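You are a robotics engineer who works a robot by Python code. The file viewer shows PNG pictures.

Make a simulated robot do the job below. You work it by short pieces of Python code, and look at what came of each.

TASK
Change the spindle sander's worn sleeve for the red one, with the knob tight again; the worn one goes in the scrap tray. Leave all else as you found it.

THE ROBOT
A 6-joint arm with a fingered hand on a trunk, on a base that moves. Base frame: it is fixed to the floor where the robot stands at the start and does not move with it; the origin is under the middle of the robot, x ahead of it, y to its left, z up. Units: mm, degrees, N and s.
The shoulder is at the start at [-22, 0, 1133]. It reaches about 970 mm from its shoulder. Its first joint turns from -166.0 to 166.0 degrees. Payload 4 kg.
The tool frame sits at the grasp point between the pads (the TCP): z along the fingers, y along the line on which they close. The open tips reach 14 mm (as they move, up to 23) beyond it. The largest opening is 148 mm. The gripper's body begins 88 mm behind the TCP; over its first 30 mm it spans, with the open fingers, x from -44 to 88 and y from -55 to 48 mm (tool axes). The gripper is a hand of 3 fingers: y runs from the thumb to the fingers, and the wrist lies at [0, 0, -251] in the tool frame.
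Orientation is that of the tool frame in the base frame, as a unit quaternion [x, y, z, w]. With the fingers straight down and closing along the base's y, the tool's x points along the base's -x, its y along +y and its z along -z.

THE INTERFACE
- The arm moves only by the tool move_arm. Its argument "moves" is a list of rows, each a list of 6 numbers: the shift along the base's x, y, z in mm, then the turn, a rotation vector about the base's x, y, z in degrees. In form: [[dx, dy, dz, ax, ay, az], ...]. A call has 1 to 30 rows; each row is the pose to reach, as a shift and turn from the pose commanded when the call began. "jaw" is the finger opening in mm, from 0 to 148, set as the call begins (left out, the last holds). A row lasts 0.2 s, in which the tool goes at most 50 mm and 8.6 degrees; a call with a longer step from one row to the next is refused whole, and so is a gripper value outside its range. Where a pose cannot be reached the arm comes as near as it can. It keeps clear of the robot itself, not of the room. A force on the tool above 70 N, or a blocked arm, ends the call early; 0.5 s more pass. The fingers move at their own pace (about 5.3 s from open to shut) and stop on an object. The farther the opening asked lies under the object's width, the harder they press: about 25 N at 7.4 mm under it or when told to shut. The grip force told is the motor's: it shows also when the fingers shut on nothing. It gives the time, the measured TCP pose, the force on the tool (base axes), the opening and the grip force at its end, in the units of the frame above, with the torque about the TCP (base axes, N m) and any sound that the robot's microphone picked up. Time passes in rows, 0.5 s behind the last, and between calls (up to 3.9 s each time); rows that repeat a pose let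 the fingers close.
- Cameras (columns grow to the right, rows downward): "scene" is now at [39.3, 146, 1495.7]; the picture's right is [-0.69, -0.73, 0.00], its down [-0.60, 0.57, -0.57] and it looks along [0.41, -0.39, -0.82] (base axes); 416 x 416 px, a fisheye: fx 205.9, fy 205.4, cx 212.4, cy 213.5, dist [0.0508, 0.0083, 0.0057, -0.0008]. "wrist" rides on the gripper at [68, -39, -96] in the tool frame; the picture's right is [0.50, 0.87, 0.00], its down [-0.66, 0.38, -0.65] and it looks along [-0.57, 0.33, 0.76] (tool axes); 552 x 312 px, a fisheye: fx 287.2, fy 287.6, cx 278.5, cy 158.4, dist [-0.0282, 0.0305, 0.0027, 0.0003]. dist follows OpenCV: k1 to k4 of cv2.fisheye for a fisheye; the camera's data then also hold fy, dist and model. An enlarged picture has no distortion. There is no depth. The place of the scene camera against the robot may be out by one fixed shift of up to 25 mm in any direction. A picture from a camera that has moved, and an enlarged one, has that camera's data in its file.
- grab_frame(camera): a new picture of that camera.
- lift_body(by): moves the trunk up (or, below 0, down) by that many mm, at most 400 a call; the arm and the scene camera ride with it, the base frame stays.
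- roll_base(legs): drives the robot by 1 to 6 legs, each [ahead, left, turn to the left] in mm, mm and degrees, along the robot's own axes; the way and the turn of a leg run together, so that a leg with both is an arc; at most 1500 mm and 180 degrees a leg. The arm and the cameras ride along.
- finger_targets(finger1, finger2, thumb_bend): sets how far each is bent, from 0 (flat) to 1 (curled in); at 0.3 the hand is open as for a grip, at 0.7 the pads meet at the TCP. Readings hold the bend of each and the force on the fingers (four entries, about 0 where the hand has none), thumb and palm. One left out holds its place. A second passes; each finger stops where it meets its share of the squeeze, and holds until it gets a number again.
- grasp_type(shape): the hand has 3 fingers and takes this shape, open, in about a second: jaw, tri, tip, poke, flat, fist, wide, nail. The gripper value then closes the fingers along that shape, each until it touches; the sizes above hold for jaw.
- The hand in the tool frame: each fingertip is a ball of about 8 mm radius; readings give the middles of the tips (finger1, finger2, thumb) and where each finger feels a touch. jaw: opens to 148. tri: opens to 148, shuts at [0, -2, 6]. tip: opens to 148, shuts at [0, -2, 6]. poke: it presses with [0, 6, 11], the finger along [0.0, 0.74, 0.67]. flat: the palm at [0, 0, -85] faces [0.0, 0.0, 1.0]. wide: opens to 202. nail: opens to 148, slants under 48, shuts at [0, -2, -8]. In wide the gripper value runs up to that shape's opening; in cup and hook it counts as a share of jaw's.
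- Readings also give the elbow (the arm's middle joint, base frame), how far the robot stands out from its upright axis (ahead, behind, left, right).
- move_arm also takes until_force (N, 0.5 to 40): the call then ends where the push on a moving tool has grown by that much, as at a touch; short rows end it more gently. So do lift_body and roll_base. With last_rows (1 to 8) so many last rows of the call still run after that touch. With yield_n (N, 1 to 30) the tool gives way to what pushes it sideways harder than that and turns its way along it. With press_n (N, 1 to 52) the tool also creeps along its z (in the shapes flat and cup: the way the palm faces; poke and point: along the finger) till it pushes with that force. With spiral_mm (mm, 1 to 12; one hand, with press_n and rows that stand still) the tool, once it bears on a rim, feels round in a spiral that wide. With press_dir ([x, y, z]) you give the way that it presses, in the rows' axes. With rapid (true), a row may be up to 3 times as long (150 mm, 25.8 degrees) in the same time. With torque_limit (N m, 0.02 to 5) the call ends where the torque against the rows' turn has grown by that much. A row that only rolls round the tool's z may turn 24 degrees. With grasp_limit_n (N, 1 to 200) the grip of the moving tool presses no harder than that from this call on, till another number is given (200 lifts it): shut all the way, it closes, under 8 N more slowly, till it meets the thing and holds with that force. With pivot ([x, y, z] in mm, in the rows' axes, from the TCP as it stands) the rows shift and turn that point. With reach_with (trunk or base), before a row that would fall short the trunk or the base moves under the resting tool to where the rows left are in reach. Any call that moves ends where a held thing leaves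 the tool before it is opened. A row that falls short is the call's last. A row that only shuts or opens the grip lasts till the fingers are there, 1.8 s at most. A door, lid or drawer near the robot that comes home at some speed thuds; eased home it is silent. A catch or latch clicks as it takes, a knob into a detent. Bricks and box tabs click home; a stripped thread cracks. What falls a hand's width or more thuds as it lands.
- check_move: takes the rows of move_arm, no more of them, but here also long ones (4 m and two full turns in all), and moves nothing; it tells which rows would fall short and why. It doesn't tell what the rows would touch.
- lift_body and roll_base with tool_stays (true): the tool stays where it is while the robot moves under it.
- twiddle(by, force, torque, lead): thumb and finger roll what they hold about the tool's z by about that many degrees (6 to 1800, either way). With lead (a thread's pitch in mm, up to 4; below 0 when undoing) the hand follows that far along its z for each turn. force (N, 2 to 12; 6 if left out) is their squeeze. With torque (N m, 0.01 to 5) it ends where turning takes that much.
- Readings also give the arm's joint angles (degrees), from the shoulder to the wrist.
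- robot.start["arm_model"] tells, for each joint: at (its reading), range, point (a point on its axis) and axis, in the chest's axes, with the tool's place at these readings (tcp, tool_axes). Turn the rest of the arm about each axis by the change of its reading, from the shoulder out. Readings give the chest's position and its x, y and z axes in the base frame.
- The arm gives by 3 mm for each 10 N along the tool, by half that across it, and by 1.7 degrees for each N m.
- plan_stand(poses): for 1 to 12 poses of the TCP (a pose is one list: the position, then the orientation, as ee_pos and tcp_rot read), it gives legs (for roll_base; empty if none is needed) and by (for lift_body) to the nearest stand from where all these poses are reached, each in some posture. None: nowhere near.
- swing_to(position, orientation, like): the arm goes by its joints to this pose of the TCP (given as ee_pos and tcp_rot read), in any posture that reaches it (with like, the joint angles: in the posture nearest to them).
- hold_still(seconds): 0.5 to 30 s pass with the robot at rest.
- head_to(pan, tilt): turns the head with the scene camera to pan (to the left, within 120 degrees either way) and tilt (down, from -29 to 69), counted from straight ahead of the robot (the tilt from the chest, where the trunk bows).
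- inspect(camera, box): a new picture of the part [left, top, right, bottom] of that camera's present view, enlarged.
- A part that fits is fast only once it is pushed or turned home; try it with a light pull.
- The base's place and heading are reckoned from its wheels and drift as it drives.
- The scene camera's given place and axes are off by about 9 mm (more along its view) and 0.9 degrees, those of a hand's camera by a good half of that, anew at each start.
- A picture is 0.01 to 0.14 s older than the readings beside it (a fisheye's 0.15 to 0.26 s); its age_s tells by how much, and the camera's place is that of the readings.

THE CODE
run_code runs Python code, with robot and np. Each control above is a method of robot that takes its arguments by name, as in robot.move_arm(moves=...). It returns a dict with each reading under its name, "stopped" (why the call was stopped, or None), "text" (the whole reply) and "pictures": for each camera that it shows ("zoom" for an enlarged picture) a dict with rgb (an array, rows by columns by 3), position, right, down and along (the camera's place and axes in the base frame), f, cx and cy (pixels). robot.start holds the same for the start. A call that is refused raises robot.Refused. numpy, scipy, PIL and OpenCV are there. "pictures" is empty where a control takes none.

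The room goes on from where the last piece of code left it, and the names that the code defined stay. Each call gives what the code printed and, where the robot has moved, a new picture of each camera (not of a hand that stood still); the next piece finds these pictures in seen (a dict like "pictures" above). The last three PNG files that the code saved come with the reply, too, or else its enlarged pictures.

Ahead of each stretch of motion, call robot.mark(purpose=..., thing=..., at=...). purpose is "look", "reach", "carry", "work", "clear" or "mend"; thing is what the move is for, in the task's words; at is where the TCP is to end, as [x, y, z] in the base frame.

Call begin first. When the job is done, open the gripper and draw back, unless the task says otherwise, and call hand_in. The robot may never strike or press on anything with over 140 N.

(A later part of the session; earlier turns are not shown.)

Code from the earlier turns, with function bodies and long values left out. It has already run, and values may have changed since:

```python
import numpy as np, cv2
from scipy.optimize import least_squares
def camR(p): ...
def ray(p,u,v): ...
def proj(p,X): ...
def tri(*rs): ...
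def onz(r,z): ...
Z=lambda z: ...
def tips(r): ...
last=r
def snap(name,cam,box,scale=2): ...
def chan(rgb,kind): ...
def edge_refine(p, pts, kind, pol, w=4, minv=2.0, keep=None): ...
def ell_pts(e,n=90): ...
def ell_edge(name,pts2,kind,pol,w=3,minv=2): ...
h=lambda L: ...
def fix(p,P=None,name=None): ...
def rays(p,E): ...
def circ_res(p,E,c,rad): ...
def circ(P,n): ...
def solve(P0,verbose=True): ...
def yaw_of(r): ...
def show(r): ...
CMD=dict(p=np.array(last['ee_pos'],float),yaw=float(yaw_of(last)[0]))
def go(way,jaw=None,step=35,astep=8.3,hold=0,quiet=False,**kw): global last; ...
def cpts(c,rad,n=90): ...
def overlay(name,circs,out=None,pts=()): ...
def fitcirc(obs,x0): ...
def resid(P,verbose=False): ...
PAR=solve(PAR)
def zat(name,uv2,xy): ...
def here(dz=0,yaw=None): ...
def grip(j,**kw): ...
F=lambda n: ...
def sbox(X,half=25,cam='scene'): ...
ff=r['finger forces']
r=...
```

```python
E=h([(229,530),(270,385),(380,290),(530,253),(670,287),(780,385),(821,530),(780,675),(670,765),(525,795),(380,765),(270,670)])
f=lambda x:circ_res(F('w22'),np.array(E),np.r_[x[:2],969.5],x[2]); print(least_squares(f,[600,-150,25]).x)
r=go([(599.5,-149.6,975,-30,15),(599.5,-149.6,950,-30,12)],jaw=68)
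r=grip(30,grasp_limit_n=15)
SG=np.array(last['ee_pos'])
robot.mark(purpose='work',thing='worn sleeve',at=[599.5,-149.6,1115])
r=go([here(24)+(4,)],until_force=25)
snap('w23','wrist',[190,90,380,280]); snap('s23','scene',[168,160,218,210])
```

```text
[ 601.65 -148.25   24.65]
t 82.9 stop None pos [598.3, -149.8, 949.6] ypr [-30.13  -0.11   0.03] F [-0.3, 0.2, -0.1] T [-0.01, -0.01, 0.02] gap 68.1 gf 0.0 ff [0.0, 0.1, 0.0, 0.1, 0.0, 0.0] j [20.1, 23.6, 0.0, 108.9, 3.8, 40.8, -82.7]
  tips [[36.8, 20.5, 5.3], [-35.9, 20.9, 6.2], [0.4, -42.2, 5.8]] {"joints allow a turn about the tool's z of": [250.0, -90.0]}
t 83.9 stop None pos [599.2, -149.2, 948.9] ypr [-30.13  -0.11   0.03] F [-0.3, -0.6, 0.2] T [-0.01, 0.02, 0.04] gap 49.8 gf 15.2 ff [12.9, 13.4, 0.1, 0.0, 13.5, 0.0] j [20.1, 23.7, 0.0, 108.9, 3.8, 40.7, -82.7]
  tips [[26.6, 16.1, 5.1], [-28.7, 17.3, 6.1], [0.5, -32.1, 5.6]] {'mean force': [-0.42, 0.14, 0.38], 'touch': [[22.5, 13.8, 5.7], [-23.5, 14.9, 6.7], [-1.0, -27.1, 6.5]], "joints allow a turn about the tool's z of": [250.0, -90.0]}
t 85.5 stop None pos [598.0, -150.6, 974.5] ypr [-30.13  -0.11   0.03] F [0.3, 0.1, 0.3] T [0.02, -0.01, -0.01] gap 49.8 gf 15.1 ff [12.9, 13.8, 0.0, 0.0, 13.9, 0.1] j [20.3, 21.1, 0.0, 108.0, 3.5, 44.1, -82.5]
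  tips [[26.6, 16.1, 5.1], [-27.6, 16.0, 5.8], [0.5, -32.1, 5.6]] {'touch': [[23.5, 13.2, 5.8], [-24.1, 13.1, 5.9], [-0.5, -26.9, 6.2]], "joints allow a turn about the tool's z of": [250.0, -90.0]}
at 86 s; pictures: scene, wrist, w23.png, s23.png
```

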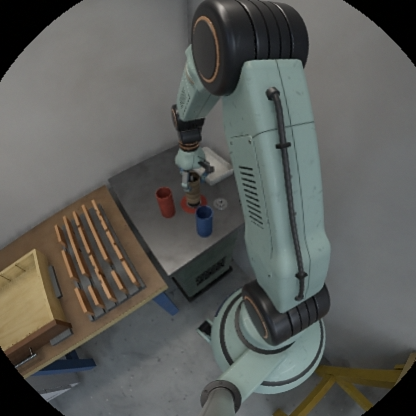

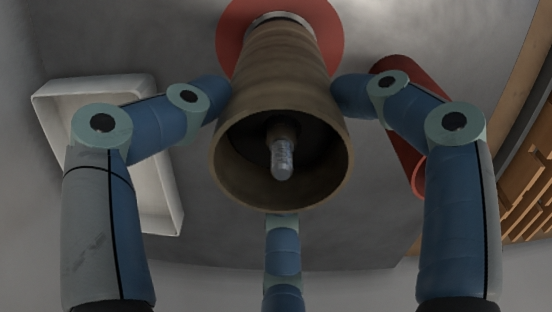

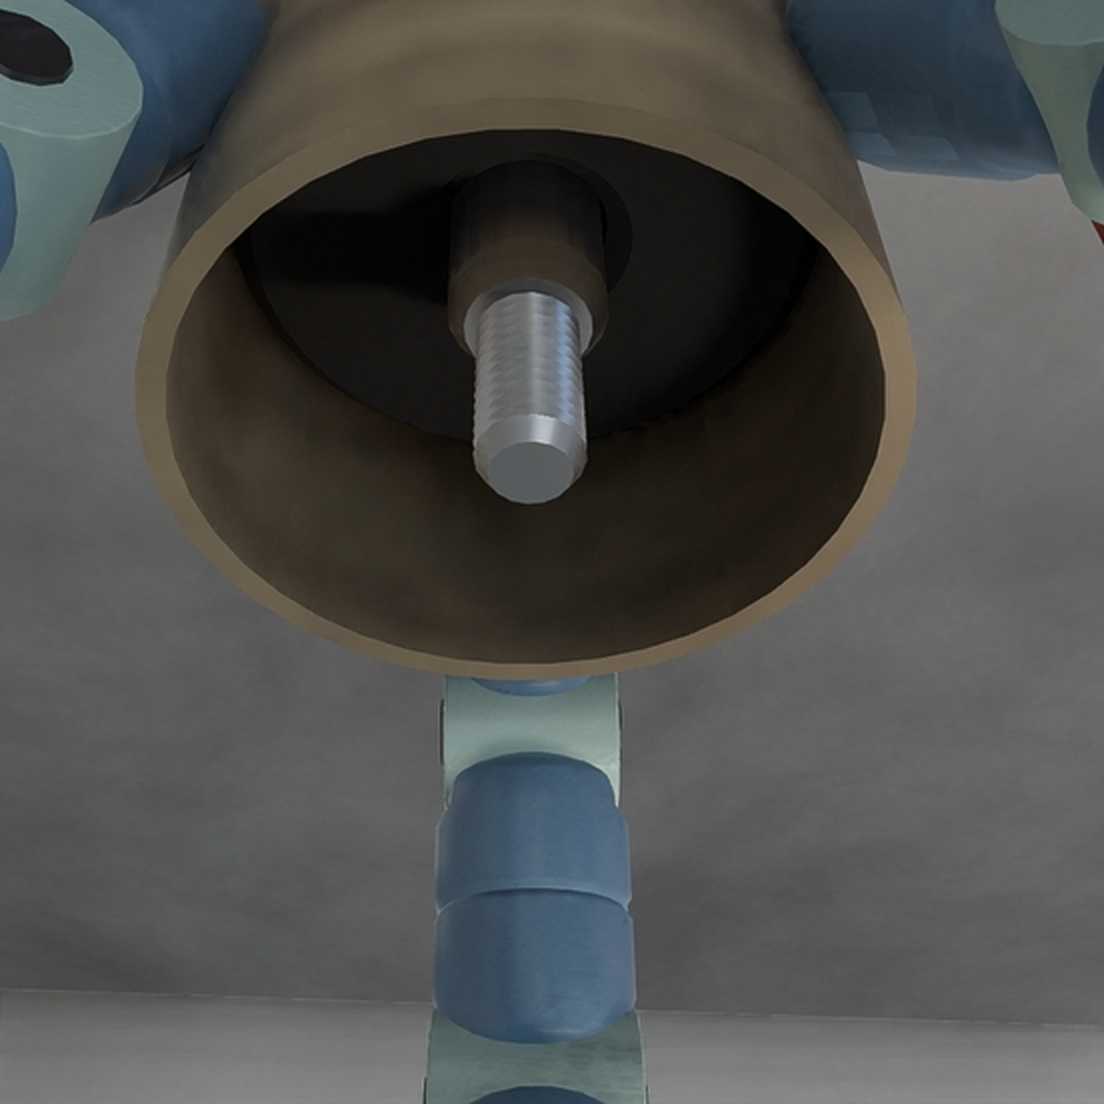

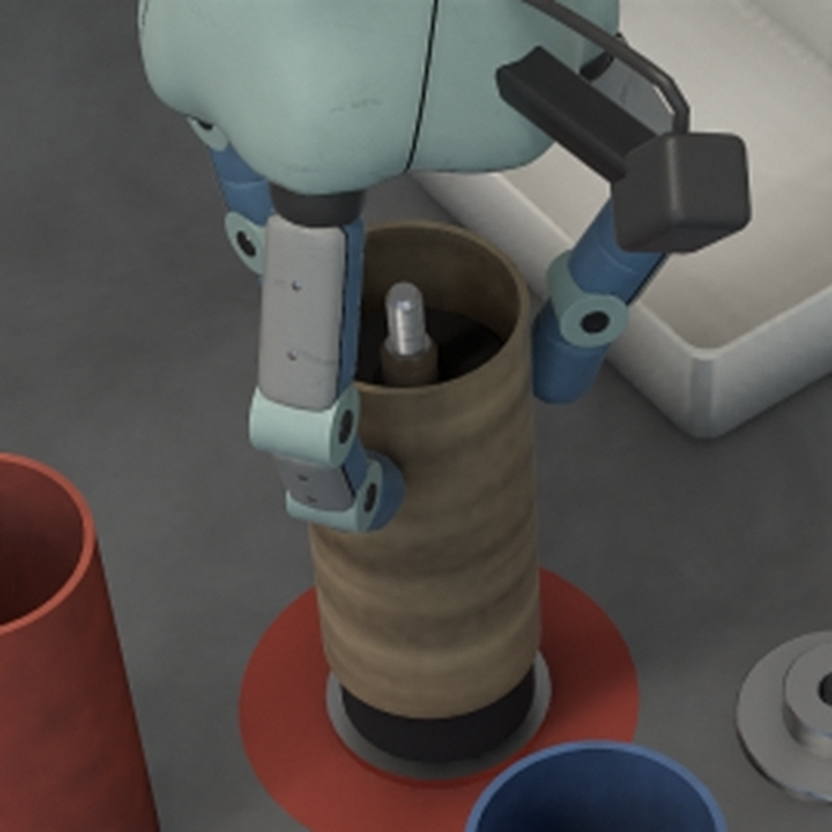

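```python
r=go([(599.8,-149.4,1070,-30,12),(599.8,-149.4,1110,-30,14)])
snap('w24','wrist',[220,0,340,120]); snap('s24','scene',[160,140,220,200])
```

```text
t 88.4 stop None pos [597.0, -150.6, 1110.8] ypr [-30.13  -0.11   0.03] F [0.6, -0.1, -0.2] T [0.0, -0.01, -0.05] gap 49.8 gf 14.7 ff [12.1, 14.2, 0.0, 0.1, 14.4, 0.1] j [21.2, 10.9, 0.0, 98.6, 2.9, 63.8, -82.2]
  tips [[26.6, 16.1, 5.1], [-29.1, 16.6, 5.5], [0.5, -32.1, 5.6]] {'touch': [[23.1, 12.8, 4.8], [-24.0, 12.7, 6.7], [-0.8, -27.3, 4.7]], "joints allow a turn about the tool's z of": [250.0, -90.0]}
at 88 s; pictures: scene, wrist, w24.png, s24.png
```

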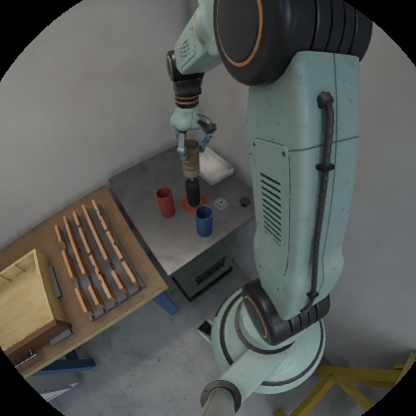

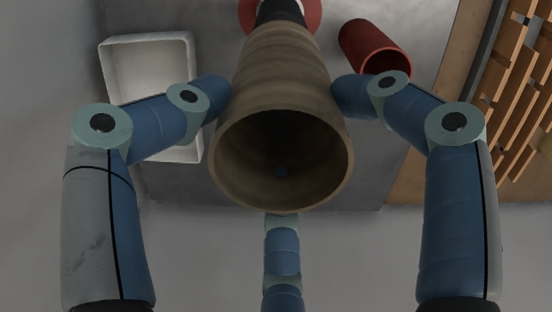

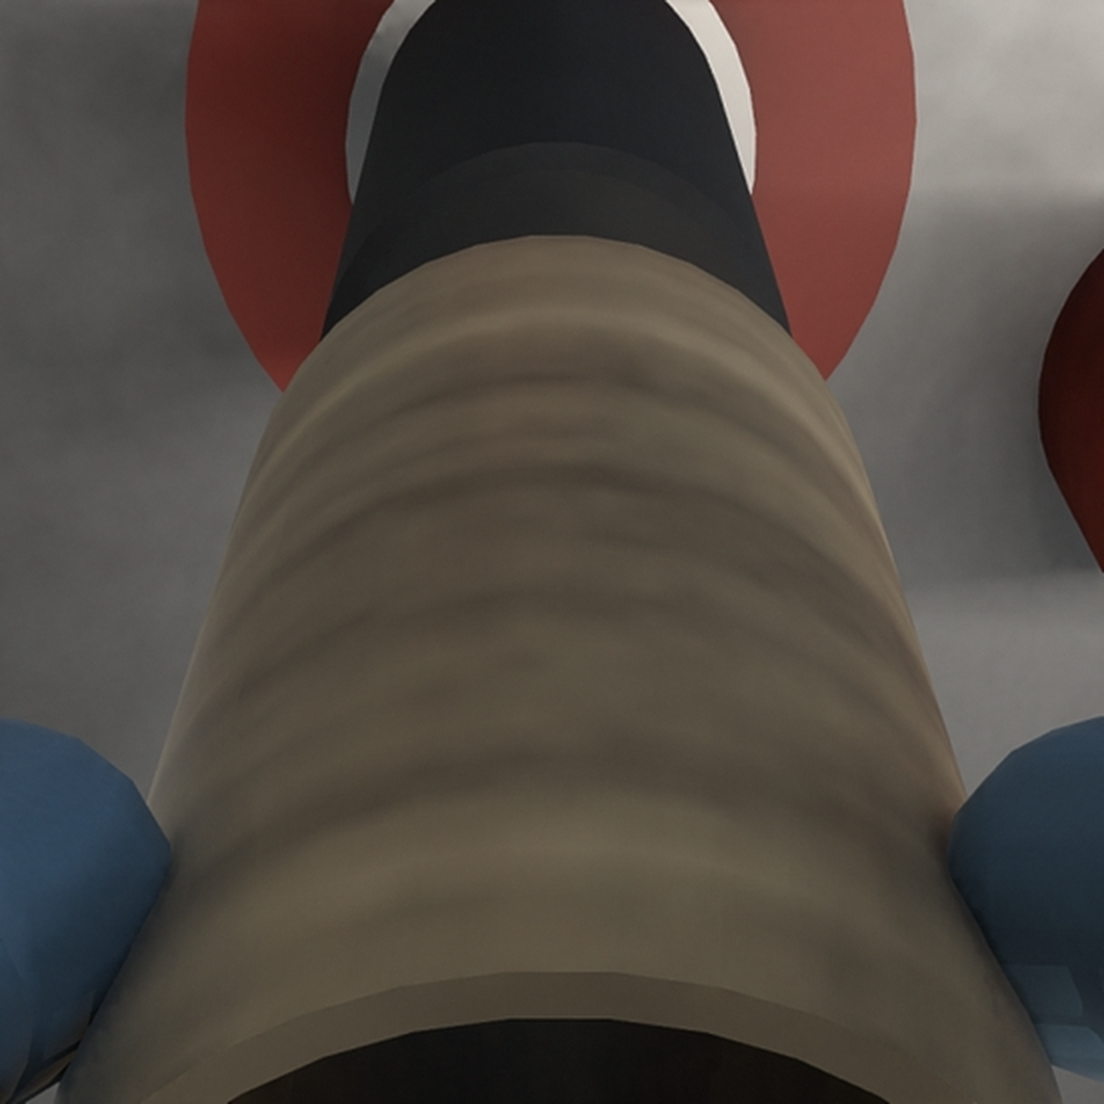

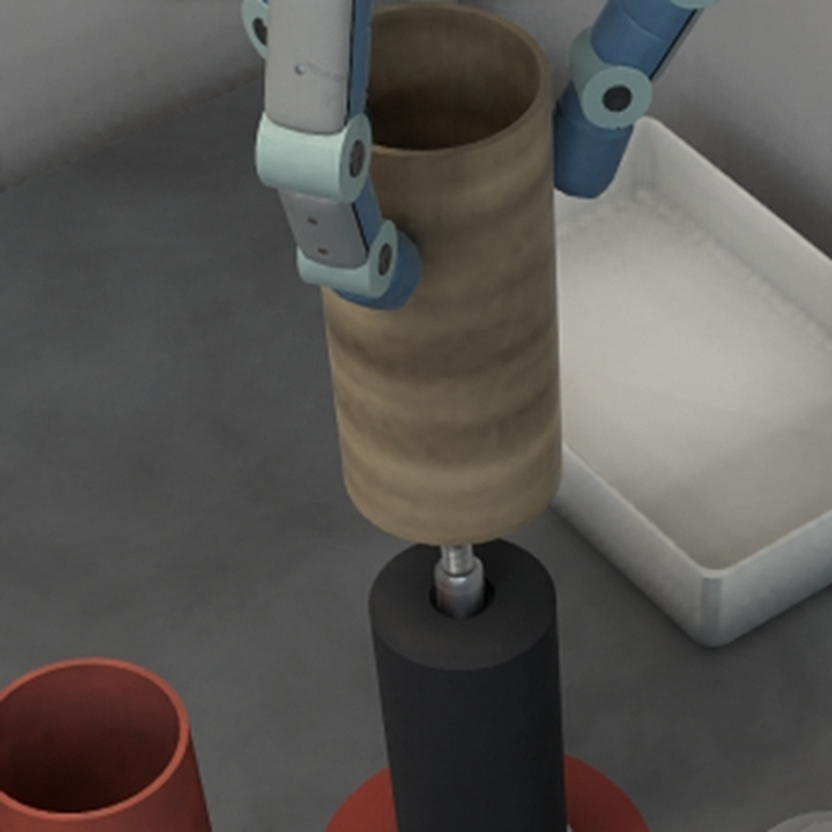

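```python
robot.mark(purpose='carry',thing='worn sleeve',at=[690,-324,947])
r=go([(630,-208,1108,-41,25),(672,-290,1060,-56,36),(690,-324,1010,-62,32),(690,-324,958,-62,18)])
snap('s25','scene',sbox([690,-324,910]),1)
r=go([(690,-324,938,-62,1.6)],until_force=3)
snap('s26','scene',sbox([690,-324,910]))
```

```text
t 91.2 stop None pos [690.0, -324.7, 958.0] ypr [-62.01  -0.24   0.28] F [0.4, -0.5, 0.2] T [0.03, 0.0, 0.01] gap 49.8 gf 15.0 ff [12.2, 14.2, 0.1, 0.1, 14.6, 0.0] j [32.5, 44.5, 0.0, 68.2, 4.5, 61.1, -62.3]
  tips [[26.6, 16.1, 5.1], [-29.1, 16.6, 5.5], [0.5, -32.1, 5.6]] {'touch': [[23.1, 12.7, 5.6], [-25.1, 13.2, 5.9], [-0.9, -26.7, 5.6]], "joints allow a turn about the tool's z of": [230.0, -110.0]}
t 93.4 stop stopped in row 9: the force on the tool changed by as much as was asked; the commanded pose now lies on the row's line, as far along as the tool got pos [689.0, -323.2, 948.4] ypr [-62.01  -0.24   0.28] F [0.2, 0.0, 0.8] T [-0.04, 0.01, 0.0] gap 49.8 gf 15.0 ff [12.3, 14.0, 0.0, 0.0, 14.9, 0.0] j [32.5, 45.0, 0.0, 68.9, 4.5, 59.9, -62.4]
  tips [[26.6, 16.1, 5.1], [-29.1, 16.6, 5.5], [0.5, -32.1, 5.6]] {'touch': [[23.2, 13.5, 5.2], [-24.7, 13.4, 5.6], [-1.2, -26.9, 4.7]], "joints allow a turn about the tool's z of": [230.0, -110.0], 'stopped in row 9': "the force on the tool changed by as much as was asked; the commanded pose now lies on the row's line, as far along as the tool got"}
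at 93 s; pictures: scene, wrist, s25.png, s26.png
```

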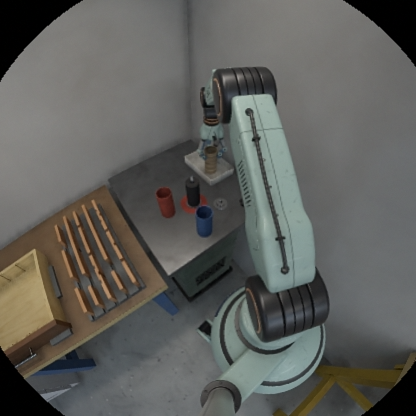

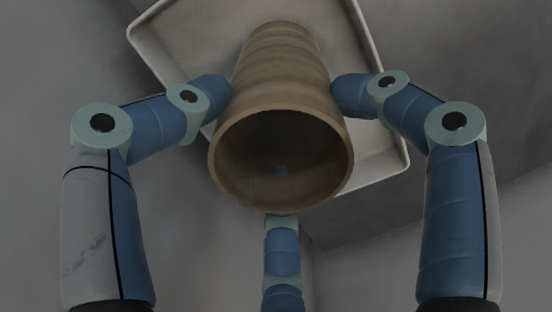

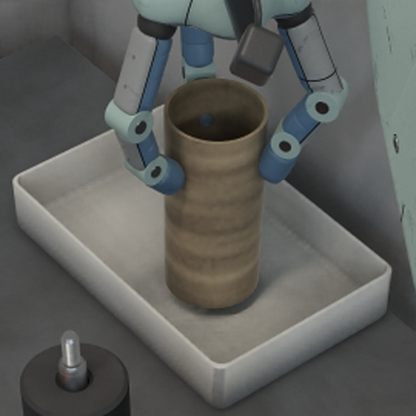

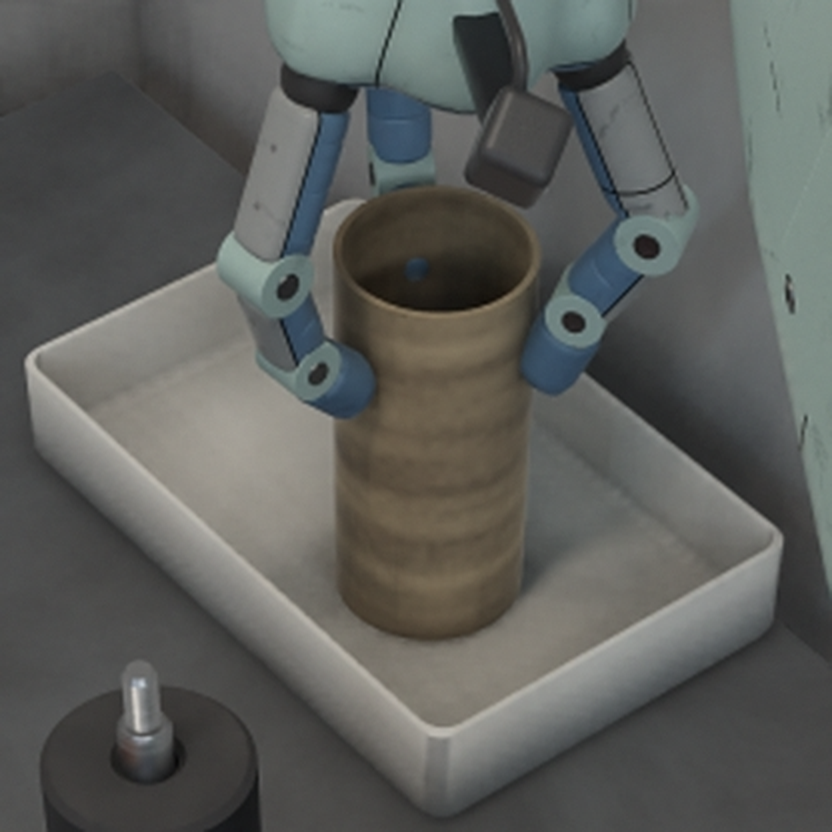

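```python
robot.mark(purpose='clear',thing='worn sleeve',at=[689,-323,1005])
grip(74)
r=go([here(55)+(14,)],quiet=True)
robot.mark(purpose='reach',thing='red sleeve',at=[631,-50,945])
r=go([(683,-292,1030,-62,25),(637,-80,1032,-62,40),(631,-50,1020,-62,20),(631,-50,1000,-62,12)])
snap('w27','wrist',[205,20,365,180]); overlay('w27',[circ(PAR,'red')]); snap('s27','scene',[135,135,235,235])
```

```text
t 94.6 stop None pos [689.0, -323.2, 948.1] ypr [-62.01  -0.24   0.28] F [0.1, -0.6, 0.6] T [0.0, -0.01, 0.01] gap 73.8 gf 0.0 ff [0.1, 0.1, 0.0, 0.1, 0.0, 0.1] j [32.5, 45.1, 0.0, 68.9, 4.6, 59.9, -62.4]
  tips [[39.2, 21.7, 5.7], [-38.9, 22.9, 6.3], [0.5, -44.8, 6.1]] {'mean force': [-0.02, 0.09, 0.43], "joints allow a turn about the tool's z of": [230.0, -110.0]}
t 98.8 stop None pos [631.5, -50.5, 1000.6] ypr [-62.01   0.1   -0.06] F [0.0, 0.4, 1.0] T [-0.02, -0.03, -0.01] gap 73.8 gf 0.0 ff [0.1, 0.0, 0.1, 0.0, 0.0, 0.0] j [7.7, 19.5, 0.0, 104.8, 1.3, 48.7, -36.3]
  tips [[39.2, 21.7, 5.7], [-38.9, 22.9, 6.3], [0.5, -44.8, 6.1]] {"joints allow a turn about the tool's z of": [210.0, -130.0]}
at 99 s; pictures: scene, wrist, w27.png, s27.png
```

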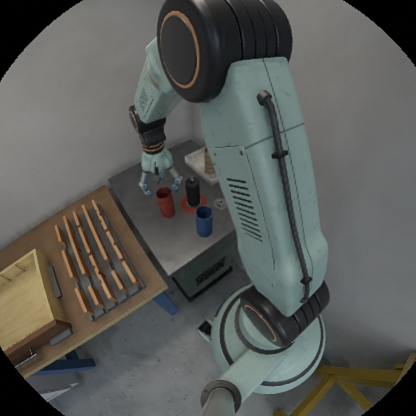

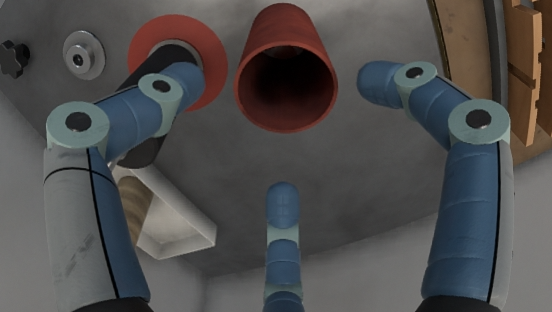

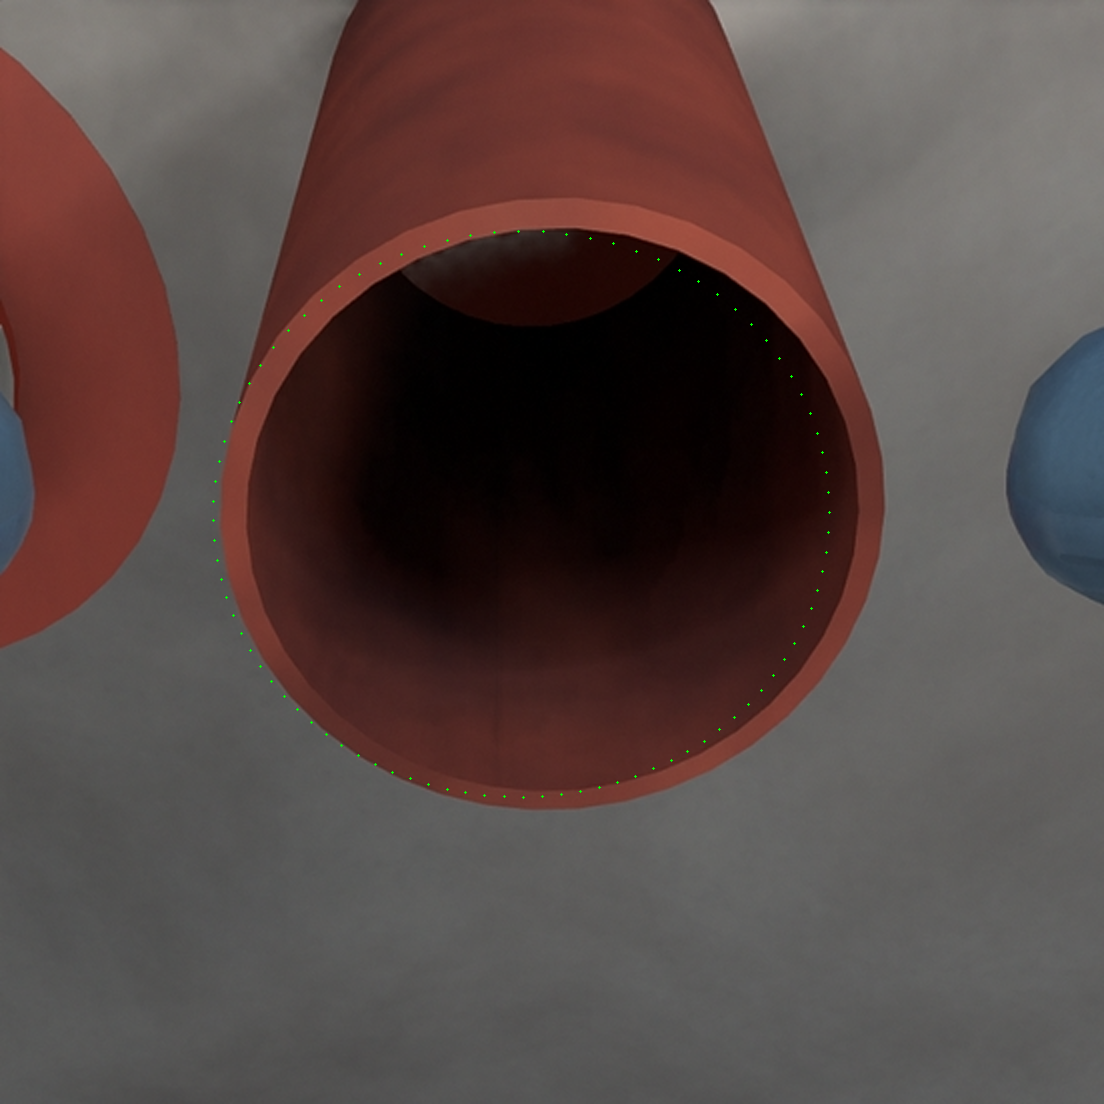

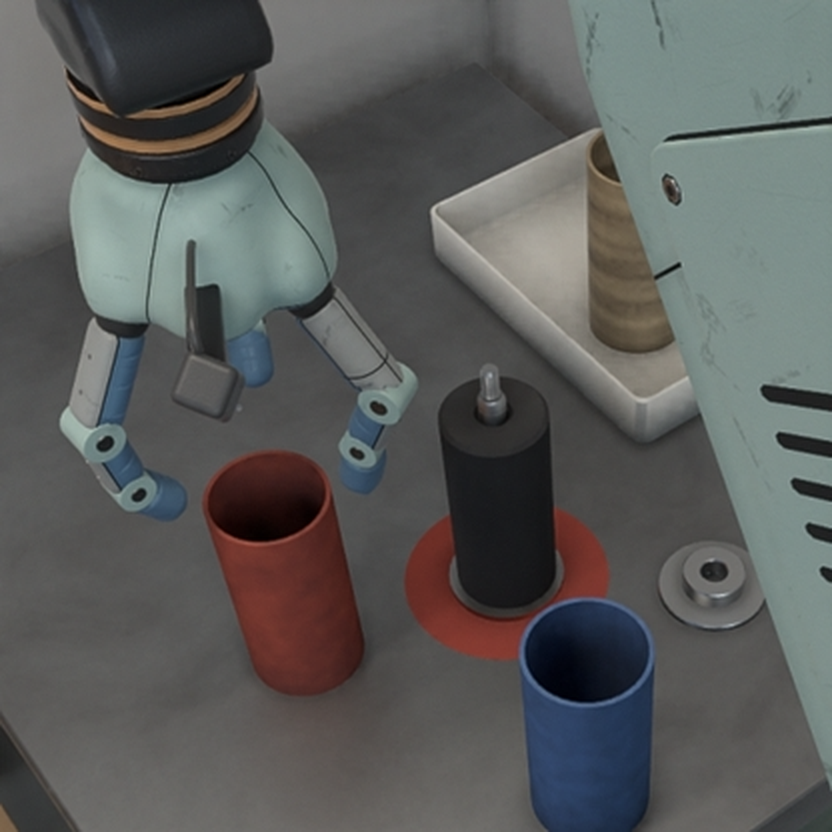

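```python
r=go([(631.6,-47.9,975,-62,13),(631.6,-47.9,944,-62,11)],jaw=66)
r=grip(30,grasp_limit_n=10)
snap('w28','wrist',[190,90,380,280],1)
ff=r['finger forces']; assert min(ff[0],ff[1],ff[4])>3
robot.mark(purpose='carry',thing='red sleeve',at=[599.5,-149.8,950])
r=go([here(16)+(8,),(631.6,-47.9,1070,-62,28),(626,-66,1102,-62,20),(605,-132,1108,-62,25),(599.5,-149.8,1102,-62,10)])
snap('w29','wrist',[220,0,340,120]); snap('s29','scene',[160,140,220,200])
```

```text
t 100.3 stop None pos [631.7, -50.0, 944.1] ypr [-62.01   0.1   -0.06] F [-0.1, -0.5, -0.7] T [-0.02, -0.02, -0.02] gap 64.5 gf 0.0 ff [0.0, 0.1, 0.0, 0.1, 0.1, 0.0] j [7.3, 25.1, 0.0, 106.9, 1.4, 41.1, -36.2]
  tips [[35.0, 20.2, 6.2], [-34.7, 19.3, 5.5], [0.2, -40.1, 6.4]] {"joints allow a turn about the tool's z of": [210.0, -130.0]}
t 101.3 stop None pos [631.8, -50.1, 944.2] ypr [-62.01   0.1   -0.06] F [-0.1, 0.0, 0.4] T [0.02, 0.03, 0.0] gap 47.8 gf 10.7 ff [8.9, 9.0, 0.1, 0.0, 9.2, 0.1] j [7.3, 25.1, 0.0, 106.9, 1.4, 41.1, -36.2]
  tips [[27.9, 16.8, 6.5], [-28.6, 17.2, 6.2], [-0.1, -31.0, 5.4]] {'mean force': [0.19, -0.21, 0.66], 'touch': [[24.3, 14.7, 5.9], [-23.9, 12.6, 5.4], [-1.0, -25.6, 5.9]], "joints allow a turn about the tool's z of": [210.0, -130.0]}
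t 104.3 stop None pos [600.1, -149.9, 1101.3] ypr [-62.01   0.16   0.04] F [0.0, 0.7, -1.1] T [0.0, -0.02, 0.0] gap 47.8 gf 9.5 ff [8.6, 8.9, 0.0, 0.0, 9.1, 0.0] j [21.1, 11.6, 0.0, 98.9, 3.0, 62.9, -50.2]
  tips [[27.9, 16.8, 6.5], [-28.6, 17.2, 6.2], [-0.1, -31.0, 5.4]] {'touch': [[24.0, 13.9, 6.6], [-24.8, 13.2, 6.1], [-0.8, -26.1, 5.9]], "joints allow a turn about the tool's z of": [220.0, -120.0]}
at 104 s; pictures: scene, wrist, w28.png, w29.png, s29.png
```

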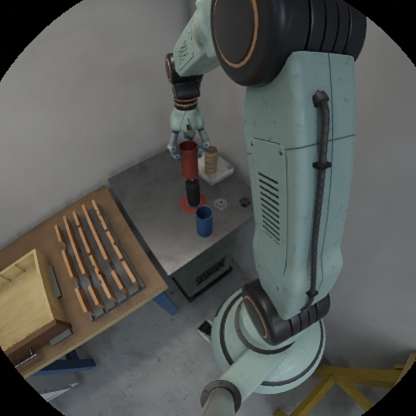

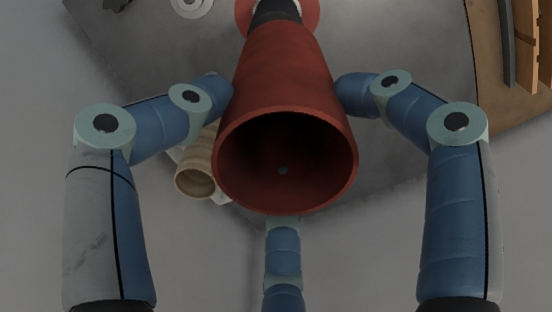

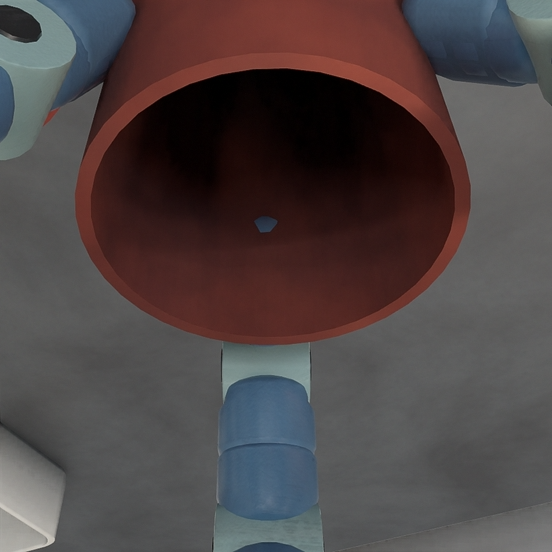

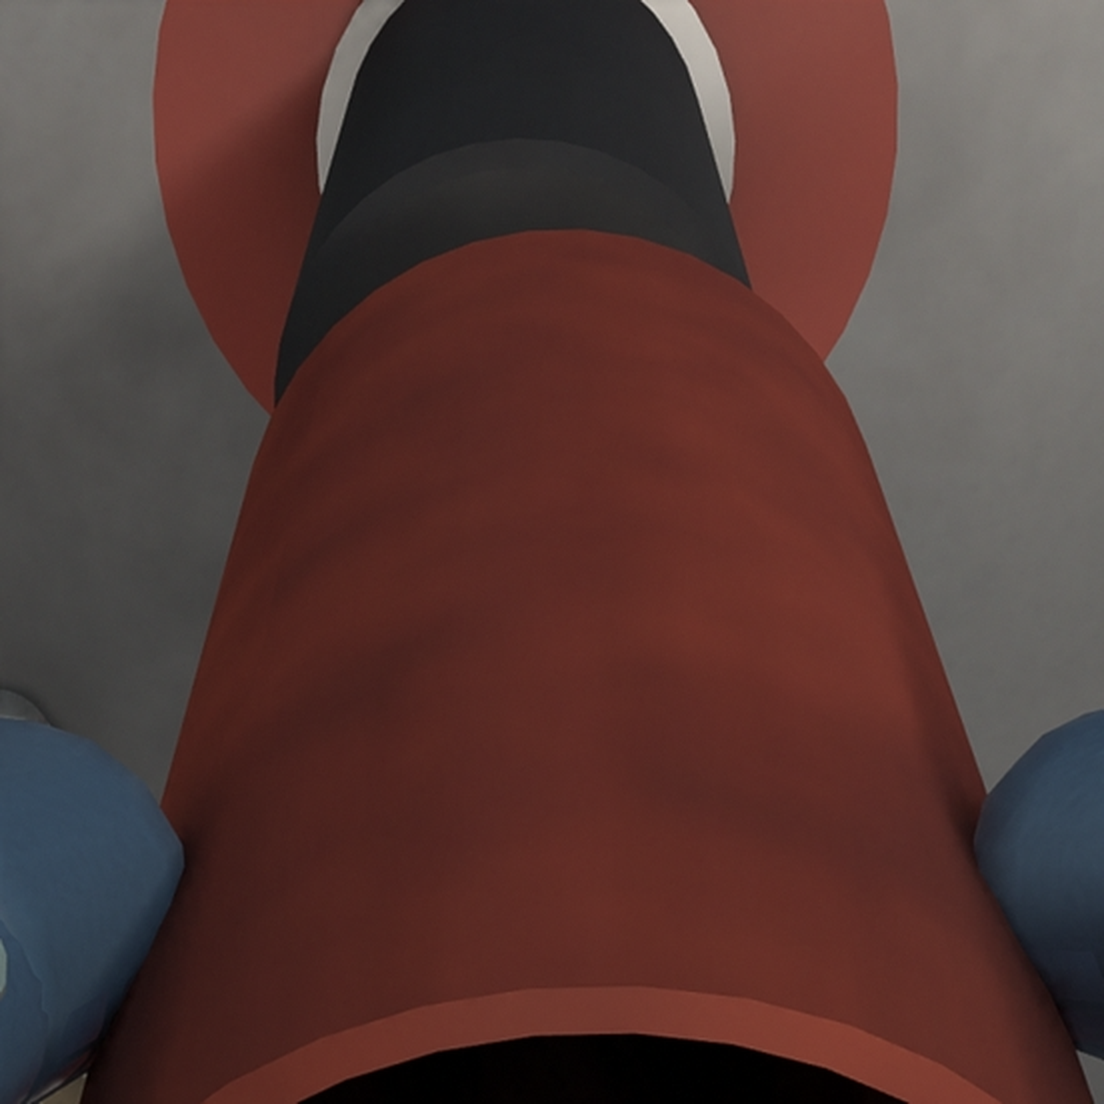

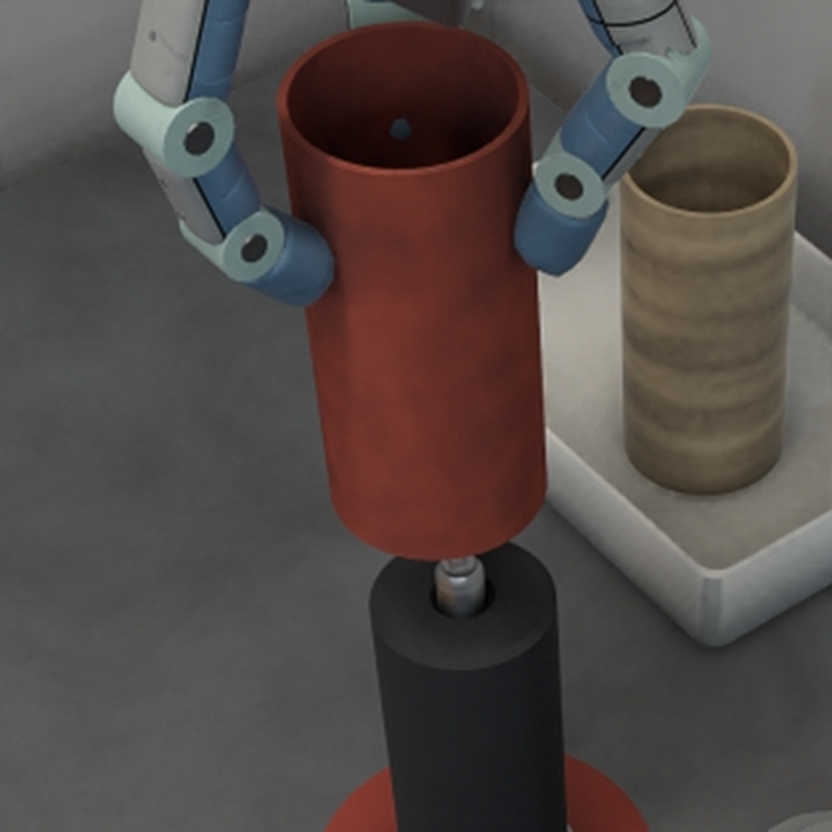

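```python
def arc_fit(name,pts2,z,rad,kind='g',pol=0,w=3,minv=0.5,free_r=False,half=True):
    p=F(name); E=np.array(h(pts2) if half else pts2,float)
    def fit(E):
        if free_r: return least_squares(lambda x:circ_res(p,E,np.r_[x[:2],z],x[2]),np.r_[c0,rad],loss='soft_l1',f_scale=.1)
        return least_squares(lambda x:circ_res(p,E,np.r_[x,z],rad),c0,loss='soft_l1',f_scale=.1)
    X=np.array([onz(ray(p,*e),z) for e in E])[:,:2]
    A=np.c_[2*X,np.ones(len(X))]; c0=np.linalg.lstsq(A,(X**2).sum(1),rcond=None)[0][:2]
    so=fit(E); c=so.x[:2]; rr=so.x[2] if free_r else rad
    a=np.unwrap(np.arctan2(X[:,1]-c[1],X[:,0]-c[0])); t=np.linspace(0,2*np.pi,240,endpoint=False)
    keep=((t-a.min())%(2*np.pi))<=(a.max()-a.min())
    E2=edge_refine(p,proj(p,cpts(np.r_[c,z],rr,240)),kind,pol,w,minv,keep)
    so=fit(E2); print(name,'z',z,'->',so.x,len(E2),'mad %.2f'%np.median(np.abs(so.fun))); return so.x
d29=[(325,232),(380,182),(450,148),(525,138),(600,150),(670,186),(715,228)]
b29=[(278,403),(320,335),(400,274),(480,240),(560,229),(650,240),(740,283),(820,352),(845,400)]
d24=[(400,198),(470,157),(555,142),(640,158),(710,200)]
b24=[(285,392),(325,337),(400,278),(480,243),(555,235),(640,245),(720,280),(790,335),(826,380)]
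for fr in (True,False):
    arc_fit('w29',d29,966.5,24.3,free_r=fr); arc_fit('w29',b29,1101.3-92.7,27.1,'red',free_r=fr)
    arc_fit('w24',d24,966.5,24.3,free_r=fr); arc_fit('w24',b24,1110.8-93.7,27.1,free_r=fr)
    arc_fit('s29',[(372,612),(390,645),(425,665),(465,670),(510,659),(542,635),(555,603)],966.5,24.3,free_r=fr)
    arc_fit('s29',[(332,500),(352,532),(390,554),(440,560),(490,550),(528,525),(547,487)],1101.3-92.7,27.1,'red',free_r=fr)
    arc_fit('s29',[(288,100),(320,152),(410,169),(490,143),(519,92),(480,42),(400,28),(320,52),(290,90)],1101.3+20.5,24.9,free_r=fr)
```

```text
w29 z 966.5 -> [ 598.66 -151.16   24.83] 58 mad 0.02
w29 z 1008.5999999999999 -> [ 600.87 -148.64   27.36] 77 mad 0.02
w24 z 966.5 -> [ 600.07 -149.96   24.83] 47 mad 0.02
w24 z 1017.0999999999999 -> [ 598.32 -150.23   26.88] 72 mad 0.02
s29 z 966.5 -> [ 599.27 -152.33   25.1 ] 105 mad 0.06
s29 z 1008.5999999999999 -> [ 602.03 -149.81   27.45] 109 mad 0.03
s29 z 1121.8 -> [ 603.77 -150.63   25.24] 184 mad 0.08
w29 z 966.5 -> [ 598.16 -150.88] 61 mad 0.04
w29 z 1008.5999999999999 -> [ 600.61 -148.49] 76 mad 0.03
w24 z 966.5 -> [ 599.5  -149.93] 50 mad 0.03
w24 z 1017.0999999999999 -> [ 598.57 -150.24] 71 mad 0.02
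s29 z 966.5 -> [ 598.52 -151.73] 103 mad 0.13
s29 z 1008.5999999999999 -> [ 601.7  -149.54] 110 mad 0.09
s29 z 1121.8 -> [ 603.64 -150.37] 193 mad 0.29
at 104 s; pictures: none, as the robot has not moved
```

```python
r=go([(596.9,-152.2,1068,-62,10)])
snap('w30','wrist',[220,0,340,120]); snap('s30','scene',[168,160,218,210])
def pred(name,c,z,rad,span=62):
    p=F(name); a0=np.arctan2(p['position'][1]-c[1],p['position'][0]-c[0]); t=a0+np.radians(np.linspace(-span,span,9))
    return proj(p,np.c_[c[0]+rad*np.cos(t),c[1]+rad*np.sin(t),np.full(9,z)])
zb_=last['ee_pos'][2]-92.7
a=arc_fit('w30',b29,zb_,27.2,'red',w=5)
b=arc_fit('w30',pred('w30',a,966.5,24.7,50),966.5,24.7,'g',-1,w=7,half=False)
c=arc_fit('s30',pred('s30',[599,-152],zb_,27.3),zb_,27.3,'red',w=5,half=False)
d=arc_fit('s30',pred('s30',[599,-152],966.5,24.9,45),966.5,24.9,'g',-1,w=2,half=False)
print(a-b,c-d)
```

```text
t 105.5 stop None pos [597.6, -152.9, 1066.9] ypr [-62.01   0.1   -0.06] F [-0.2, -0.7, -0.6] T [-0.01, -0.01, -0.05] gap 47.8 gf 10.0 ff [8.6, 8.9, 0.0, 0.0, 9.2, 0.1] j [21.3, 13.4, 0.0, 102.4, 3.1, 57.7, -50.7]
  tips [[27.9, 16.8, 6.5], [-28.6, 17.2, 6.2], [-0.1, -31.0, 5.4]] {'touch': [[23.4, 14.3, 5.3], [-24.2, 12.7, 6.2], [-0.8, -26.2, 6.0]], "joints allow a turn about the tool's z of": [220.0, -120.0]}
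w30 z 974.2 -> [ 597.51 -151.54] 76 mad 0.03
w30 z 966.5 -> [ 596.84 -151.1 ] 40 mad 0.08
s30 z 974.2 -> [ 597.41 -154.5 ] 72 mad 0.03
s30 z 966.5 -> [ 599.4  -152.03] 31 mad 0.05
[ 0.66 -0.45] [-1.99 -2.46]
at 105 s; pictures: scene, wrist, w30.png, s30.png
```

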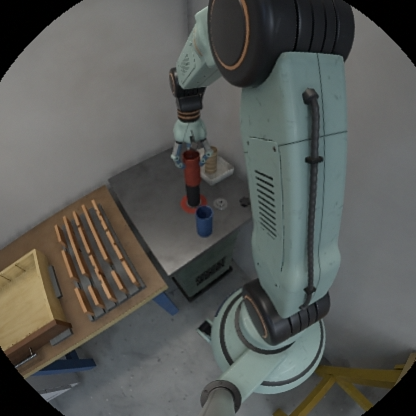

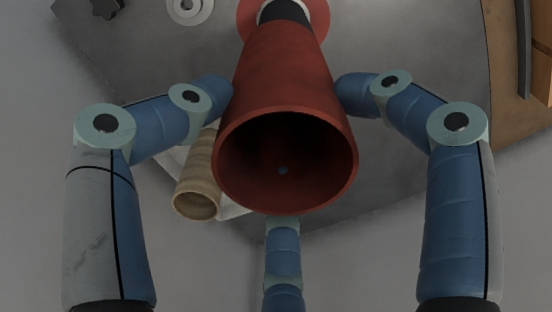

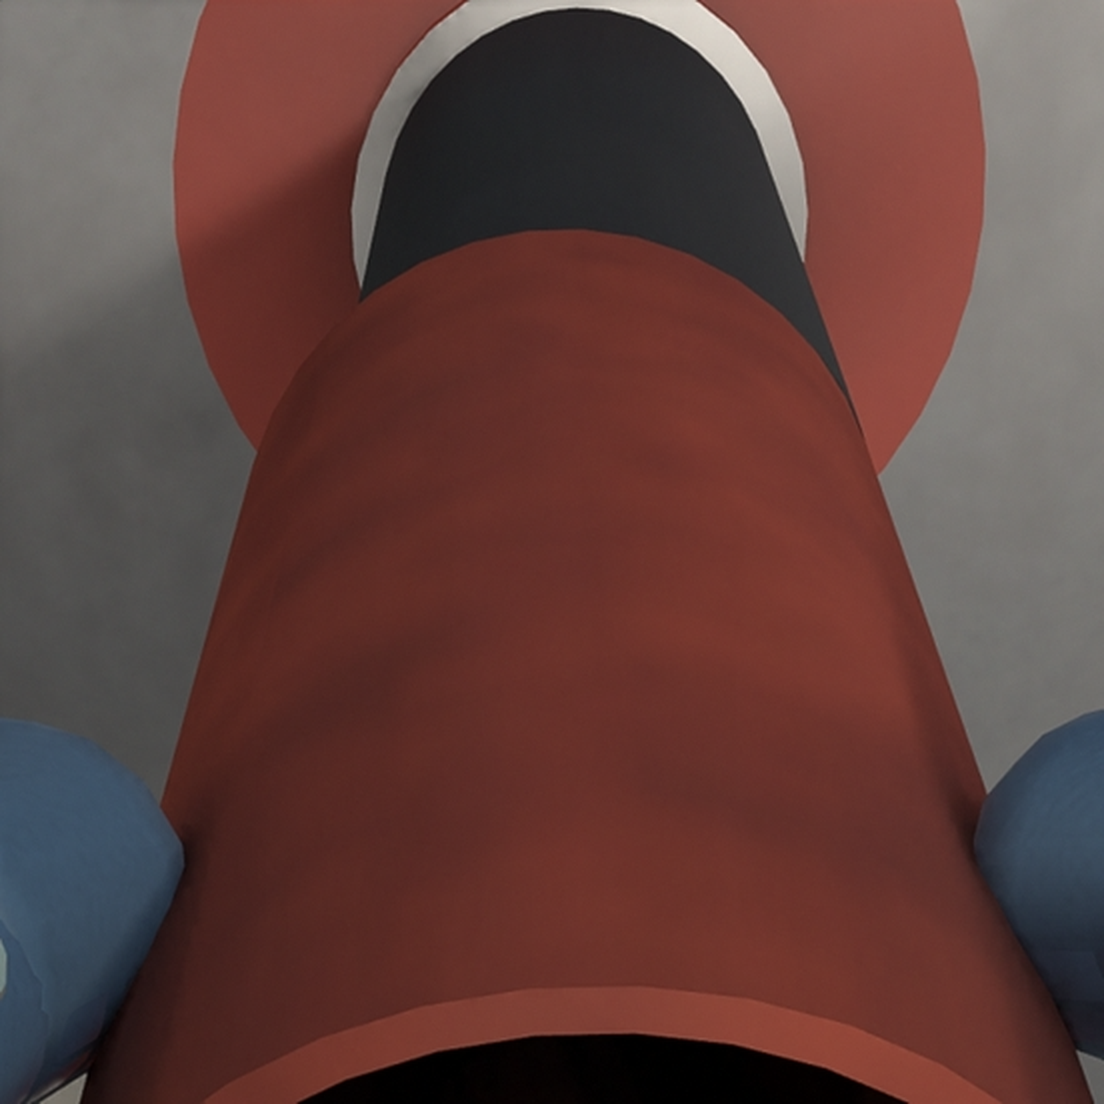

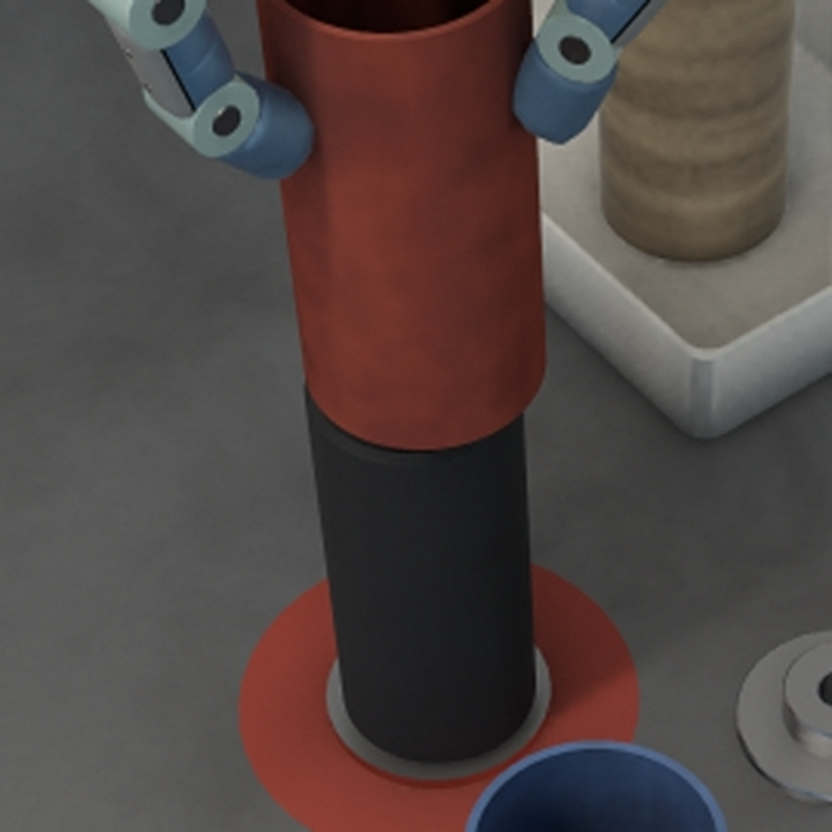

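```python
r=go([(598.5,-150.2,1066,-62,2)],hold=1)
def meas(tag):
    snap('w'+tag,'wrist',[220,0,340,120],1); snap('s'+tag,'scene',[168,160,218,210])
    zb_=CMD['p'][2]-93.2
    c=arc_fit('s'+tag,pred('s'+tag,[599,-152],zb_,27.3),zb_,27.3,'red',w=6,half=False)
    a=arc_fit('w'+tag,b29,zb_,27.2,'red',w=5)
    print('scene off',c-[599.3,-152.1])
meas('31')
```

```text
t 106.2 stop None pos [598.6, -152.9, 1065.1] ypr [-62.01   0.1   -0.06] F [0.4, -0.1, 0.3] T [-0.02, -0.01, -0.02] gap 47.8 gf 10.0 ff [8.7, 8.9, 0.1, 0.0, 9.1, 0.0] j [21.0, 13.7, 0.0, 102.4, 3.1, 57.4, -50.4]
  tips [[27.9, 16.8, 6.5], [-28.6, 17.2, 6.2], [-0.1, -31.0, 5.4]] {'touch': [[24.0, 14.3, 5.1], [-23.4, 13.0, 6.2], [-1.0, -26.4, 5.6]], "joints allow a turn about the tool's z of": [220.0, -120.0]}
s31 z 972.8 -> [ 598.61 -152.31] 82 mad 0.03
w31 z 972.8 -> [ 599.63 -150.8 ] 77 mad 0.03
scene off [-0.69 -0.21]
at 106 s; pictures: scene, wrist, w31.png, s31.png
```

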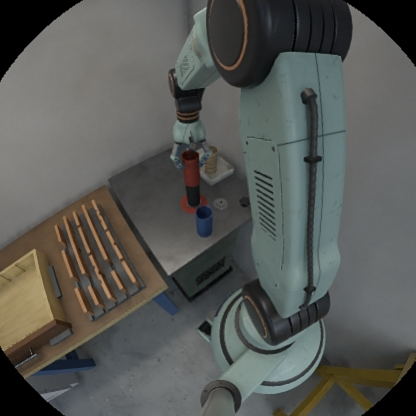

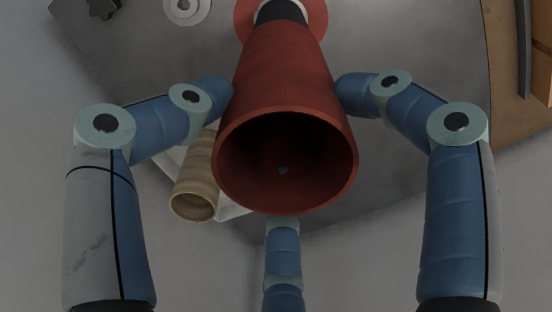

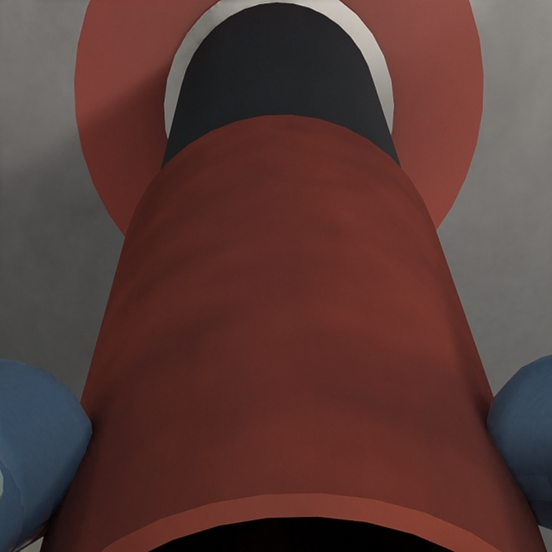

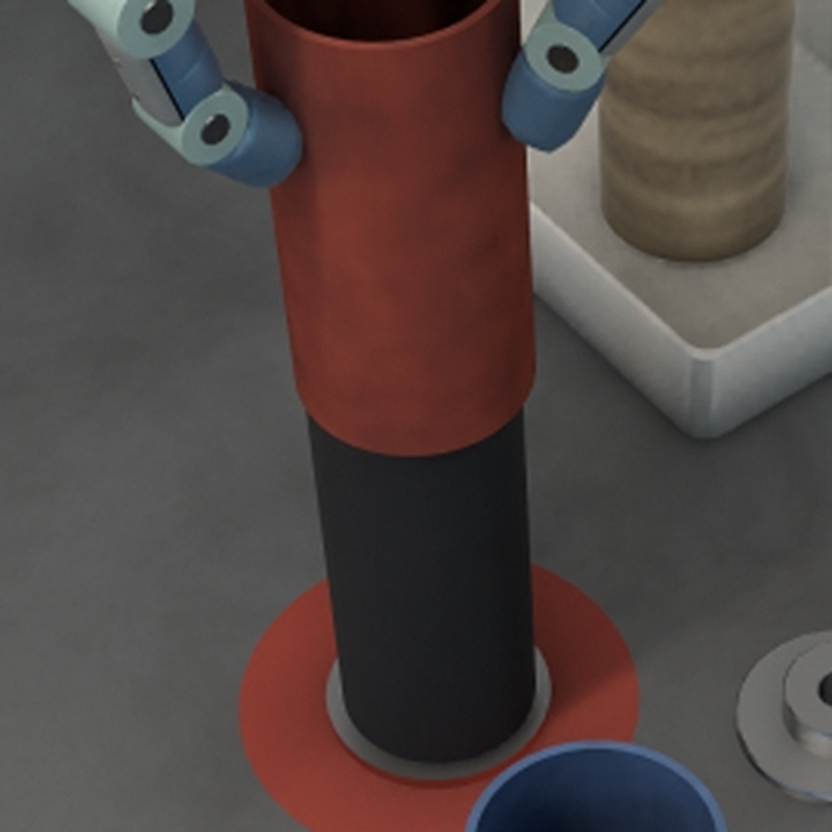

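```python
robot.mark(purpose='work',thing='red sleeve',at=[599,-150,949])
r=go([(598.9,-150.1,1054,-62,2),(598.9,-150.1,1034,-62,4)],until_force=6)
if not r['stopped']:
    r=go([(598.9,-150.1,957,-62,5),(598.9,-150.1,943,-62,1.5)],until_force=6)
snap('w32','wrist',[180,0,390,230]); snap('s32','scene',[168,165,218,215])
```

```text
t 109.0 stop None pos [597.5, -151.8, 1032.8] ypr [-62.01   0.1   -0.06] F [0.6, 0.0, 0.1] T [0.01, -0.01, -0.02] gap 48.3 gf 9.8 ff [9.3, 9.5, 0.0, 0.0, 9.7, 0.1] j [20.9, 16.1, 0.0, 104.7, 3.3, 52.7, -50.6]
  tips [[29.2, 16.2, 5.6], [-27.7, 16.0, 6.2], [-0.1, -31.0, 5.4]] {'touch': [[24.3, 12.8, 5.6], [-24.0, 13.4, 6.3], [-1.4, -26.9, 6.6]], "joints allow a turn about the tool's z of": [220.0, -120.0]}
t 114.8 stop stopped in row 26: the force on the tool changed by as much as was asked; the commanded pose now lies on the row's line, as far along as the tool got pos [599.5, -151.0, 946.6] ypr [-62.01   0.1   -0.06] F [1.4, 1.3, 1.5] T [-0.01, 0.03, 0.0] gap 50.1 gf 9.9 ff [9.9, 9.6, 0.0, 0.1, 10.1, 0.0] j [20.3, 24.2, 0.0, 108.6, 3.8, 40.7, -50.9]
  tips [[29.2, 16.2, 5.6], [-28.1, 16.7, 5.0], [-0.1, -31.0, 5.4]] {'touch': [[24.1, 13.9, 4.8], [-24.0, 13.3, 4.5], [-0.7, -27.0, 6.0]], "joints allow a turn about the tool's z of": [220.0, -120.0], 'stopped in row 26': "the force on the tool changed by as much as was asked; the commanded pose now lies on the row's line, as far along as the tool got"}
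at 115 s; pictures: scene, wrist, w32.png, s32.png
```

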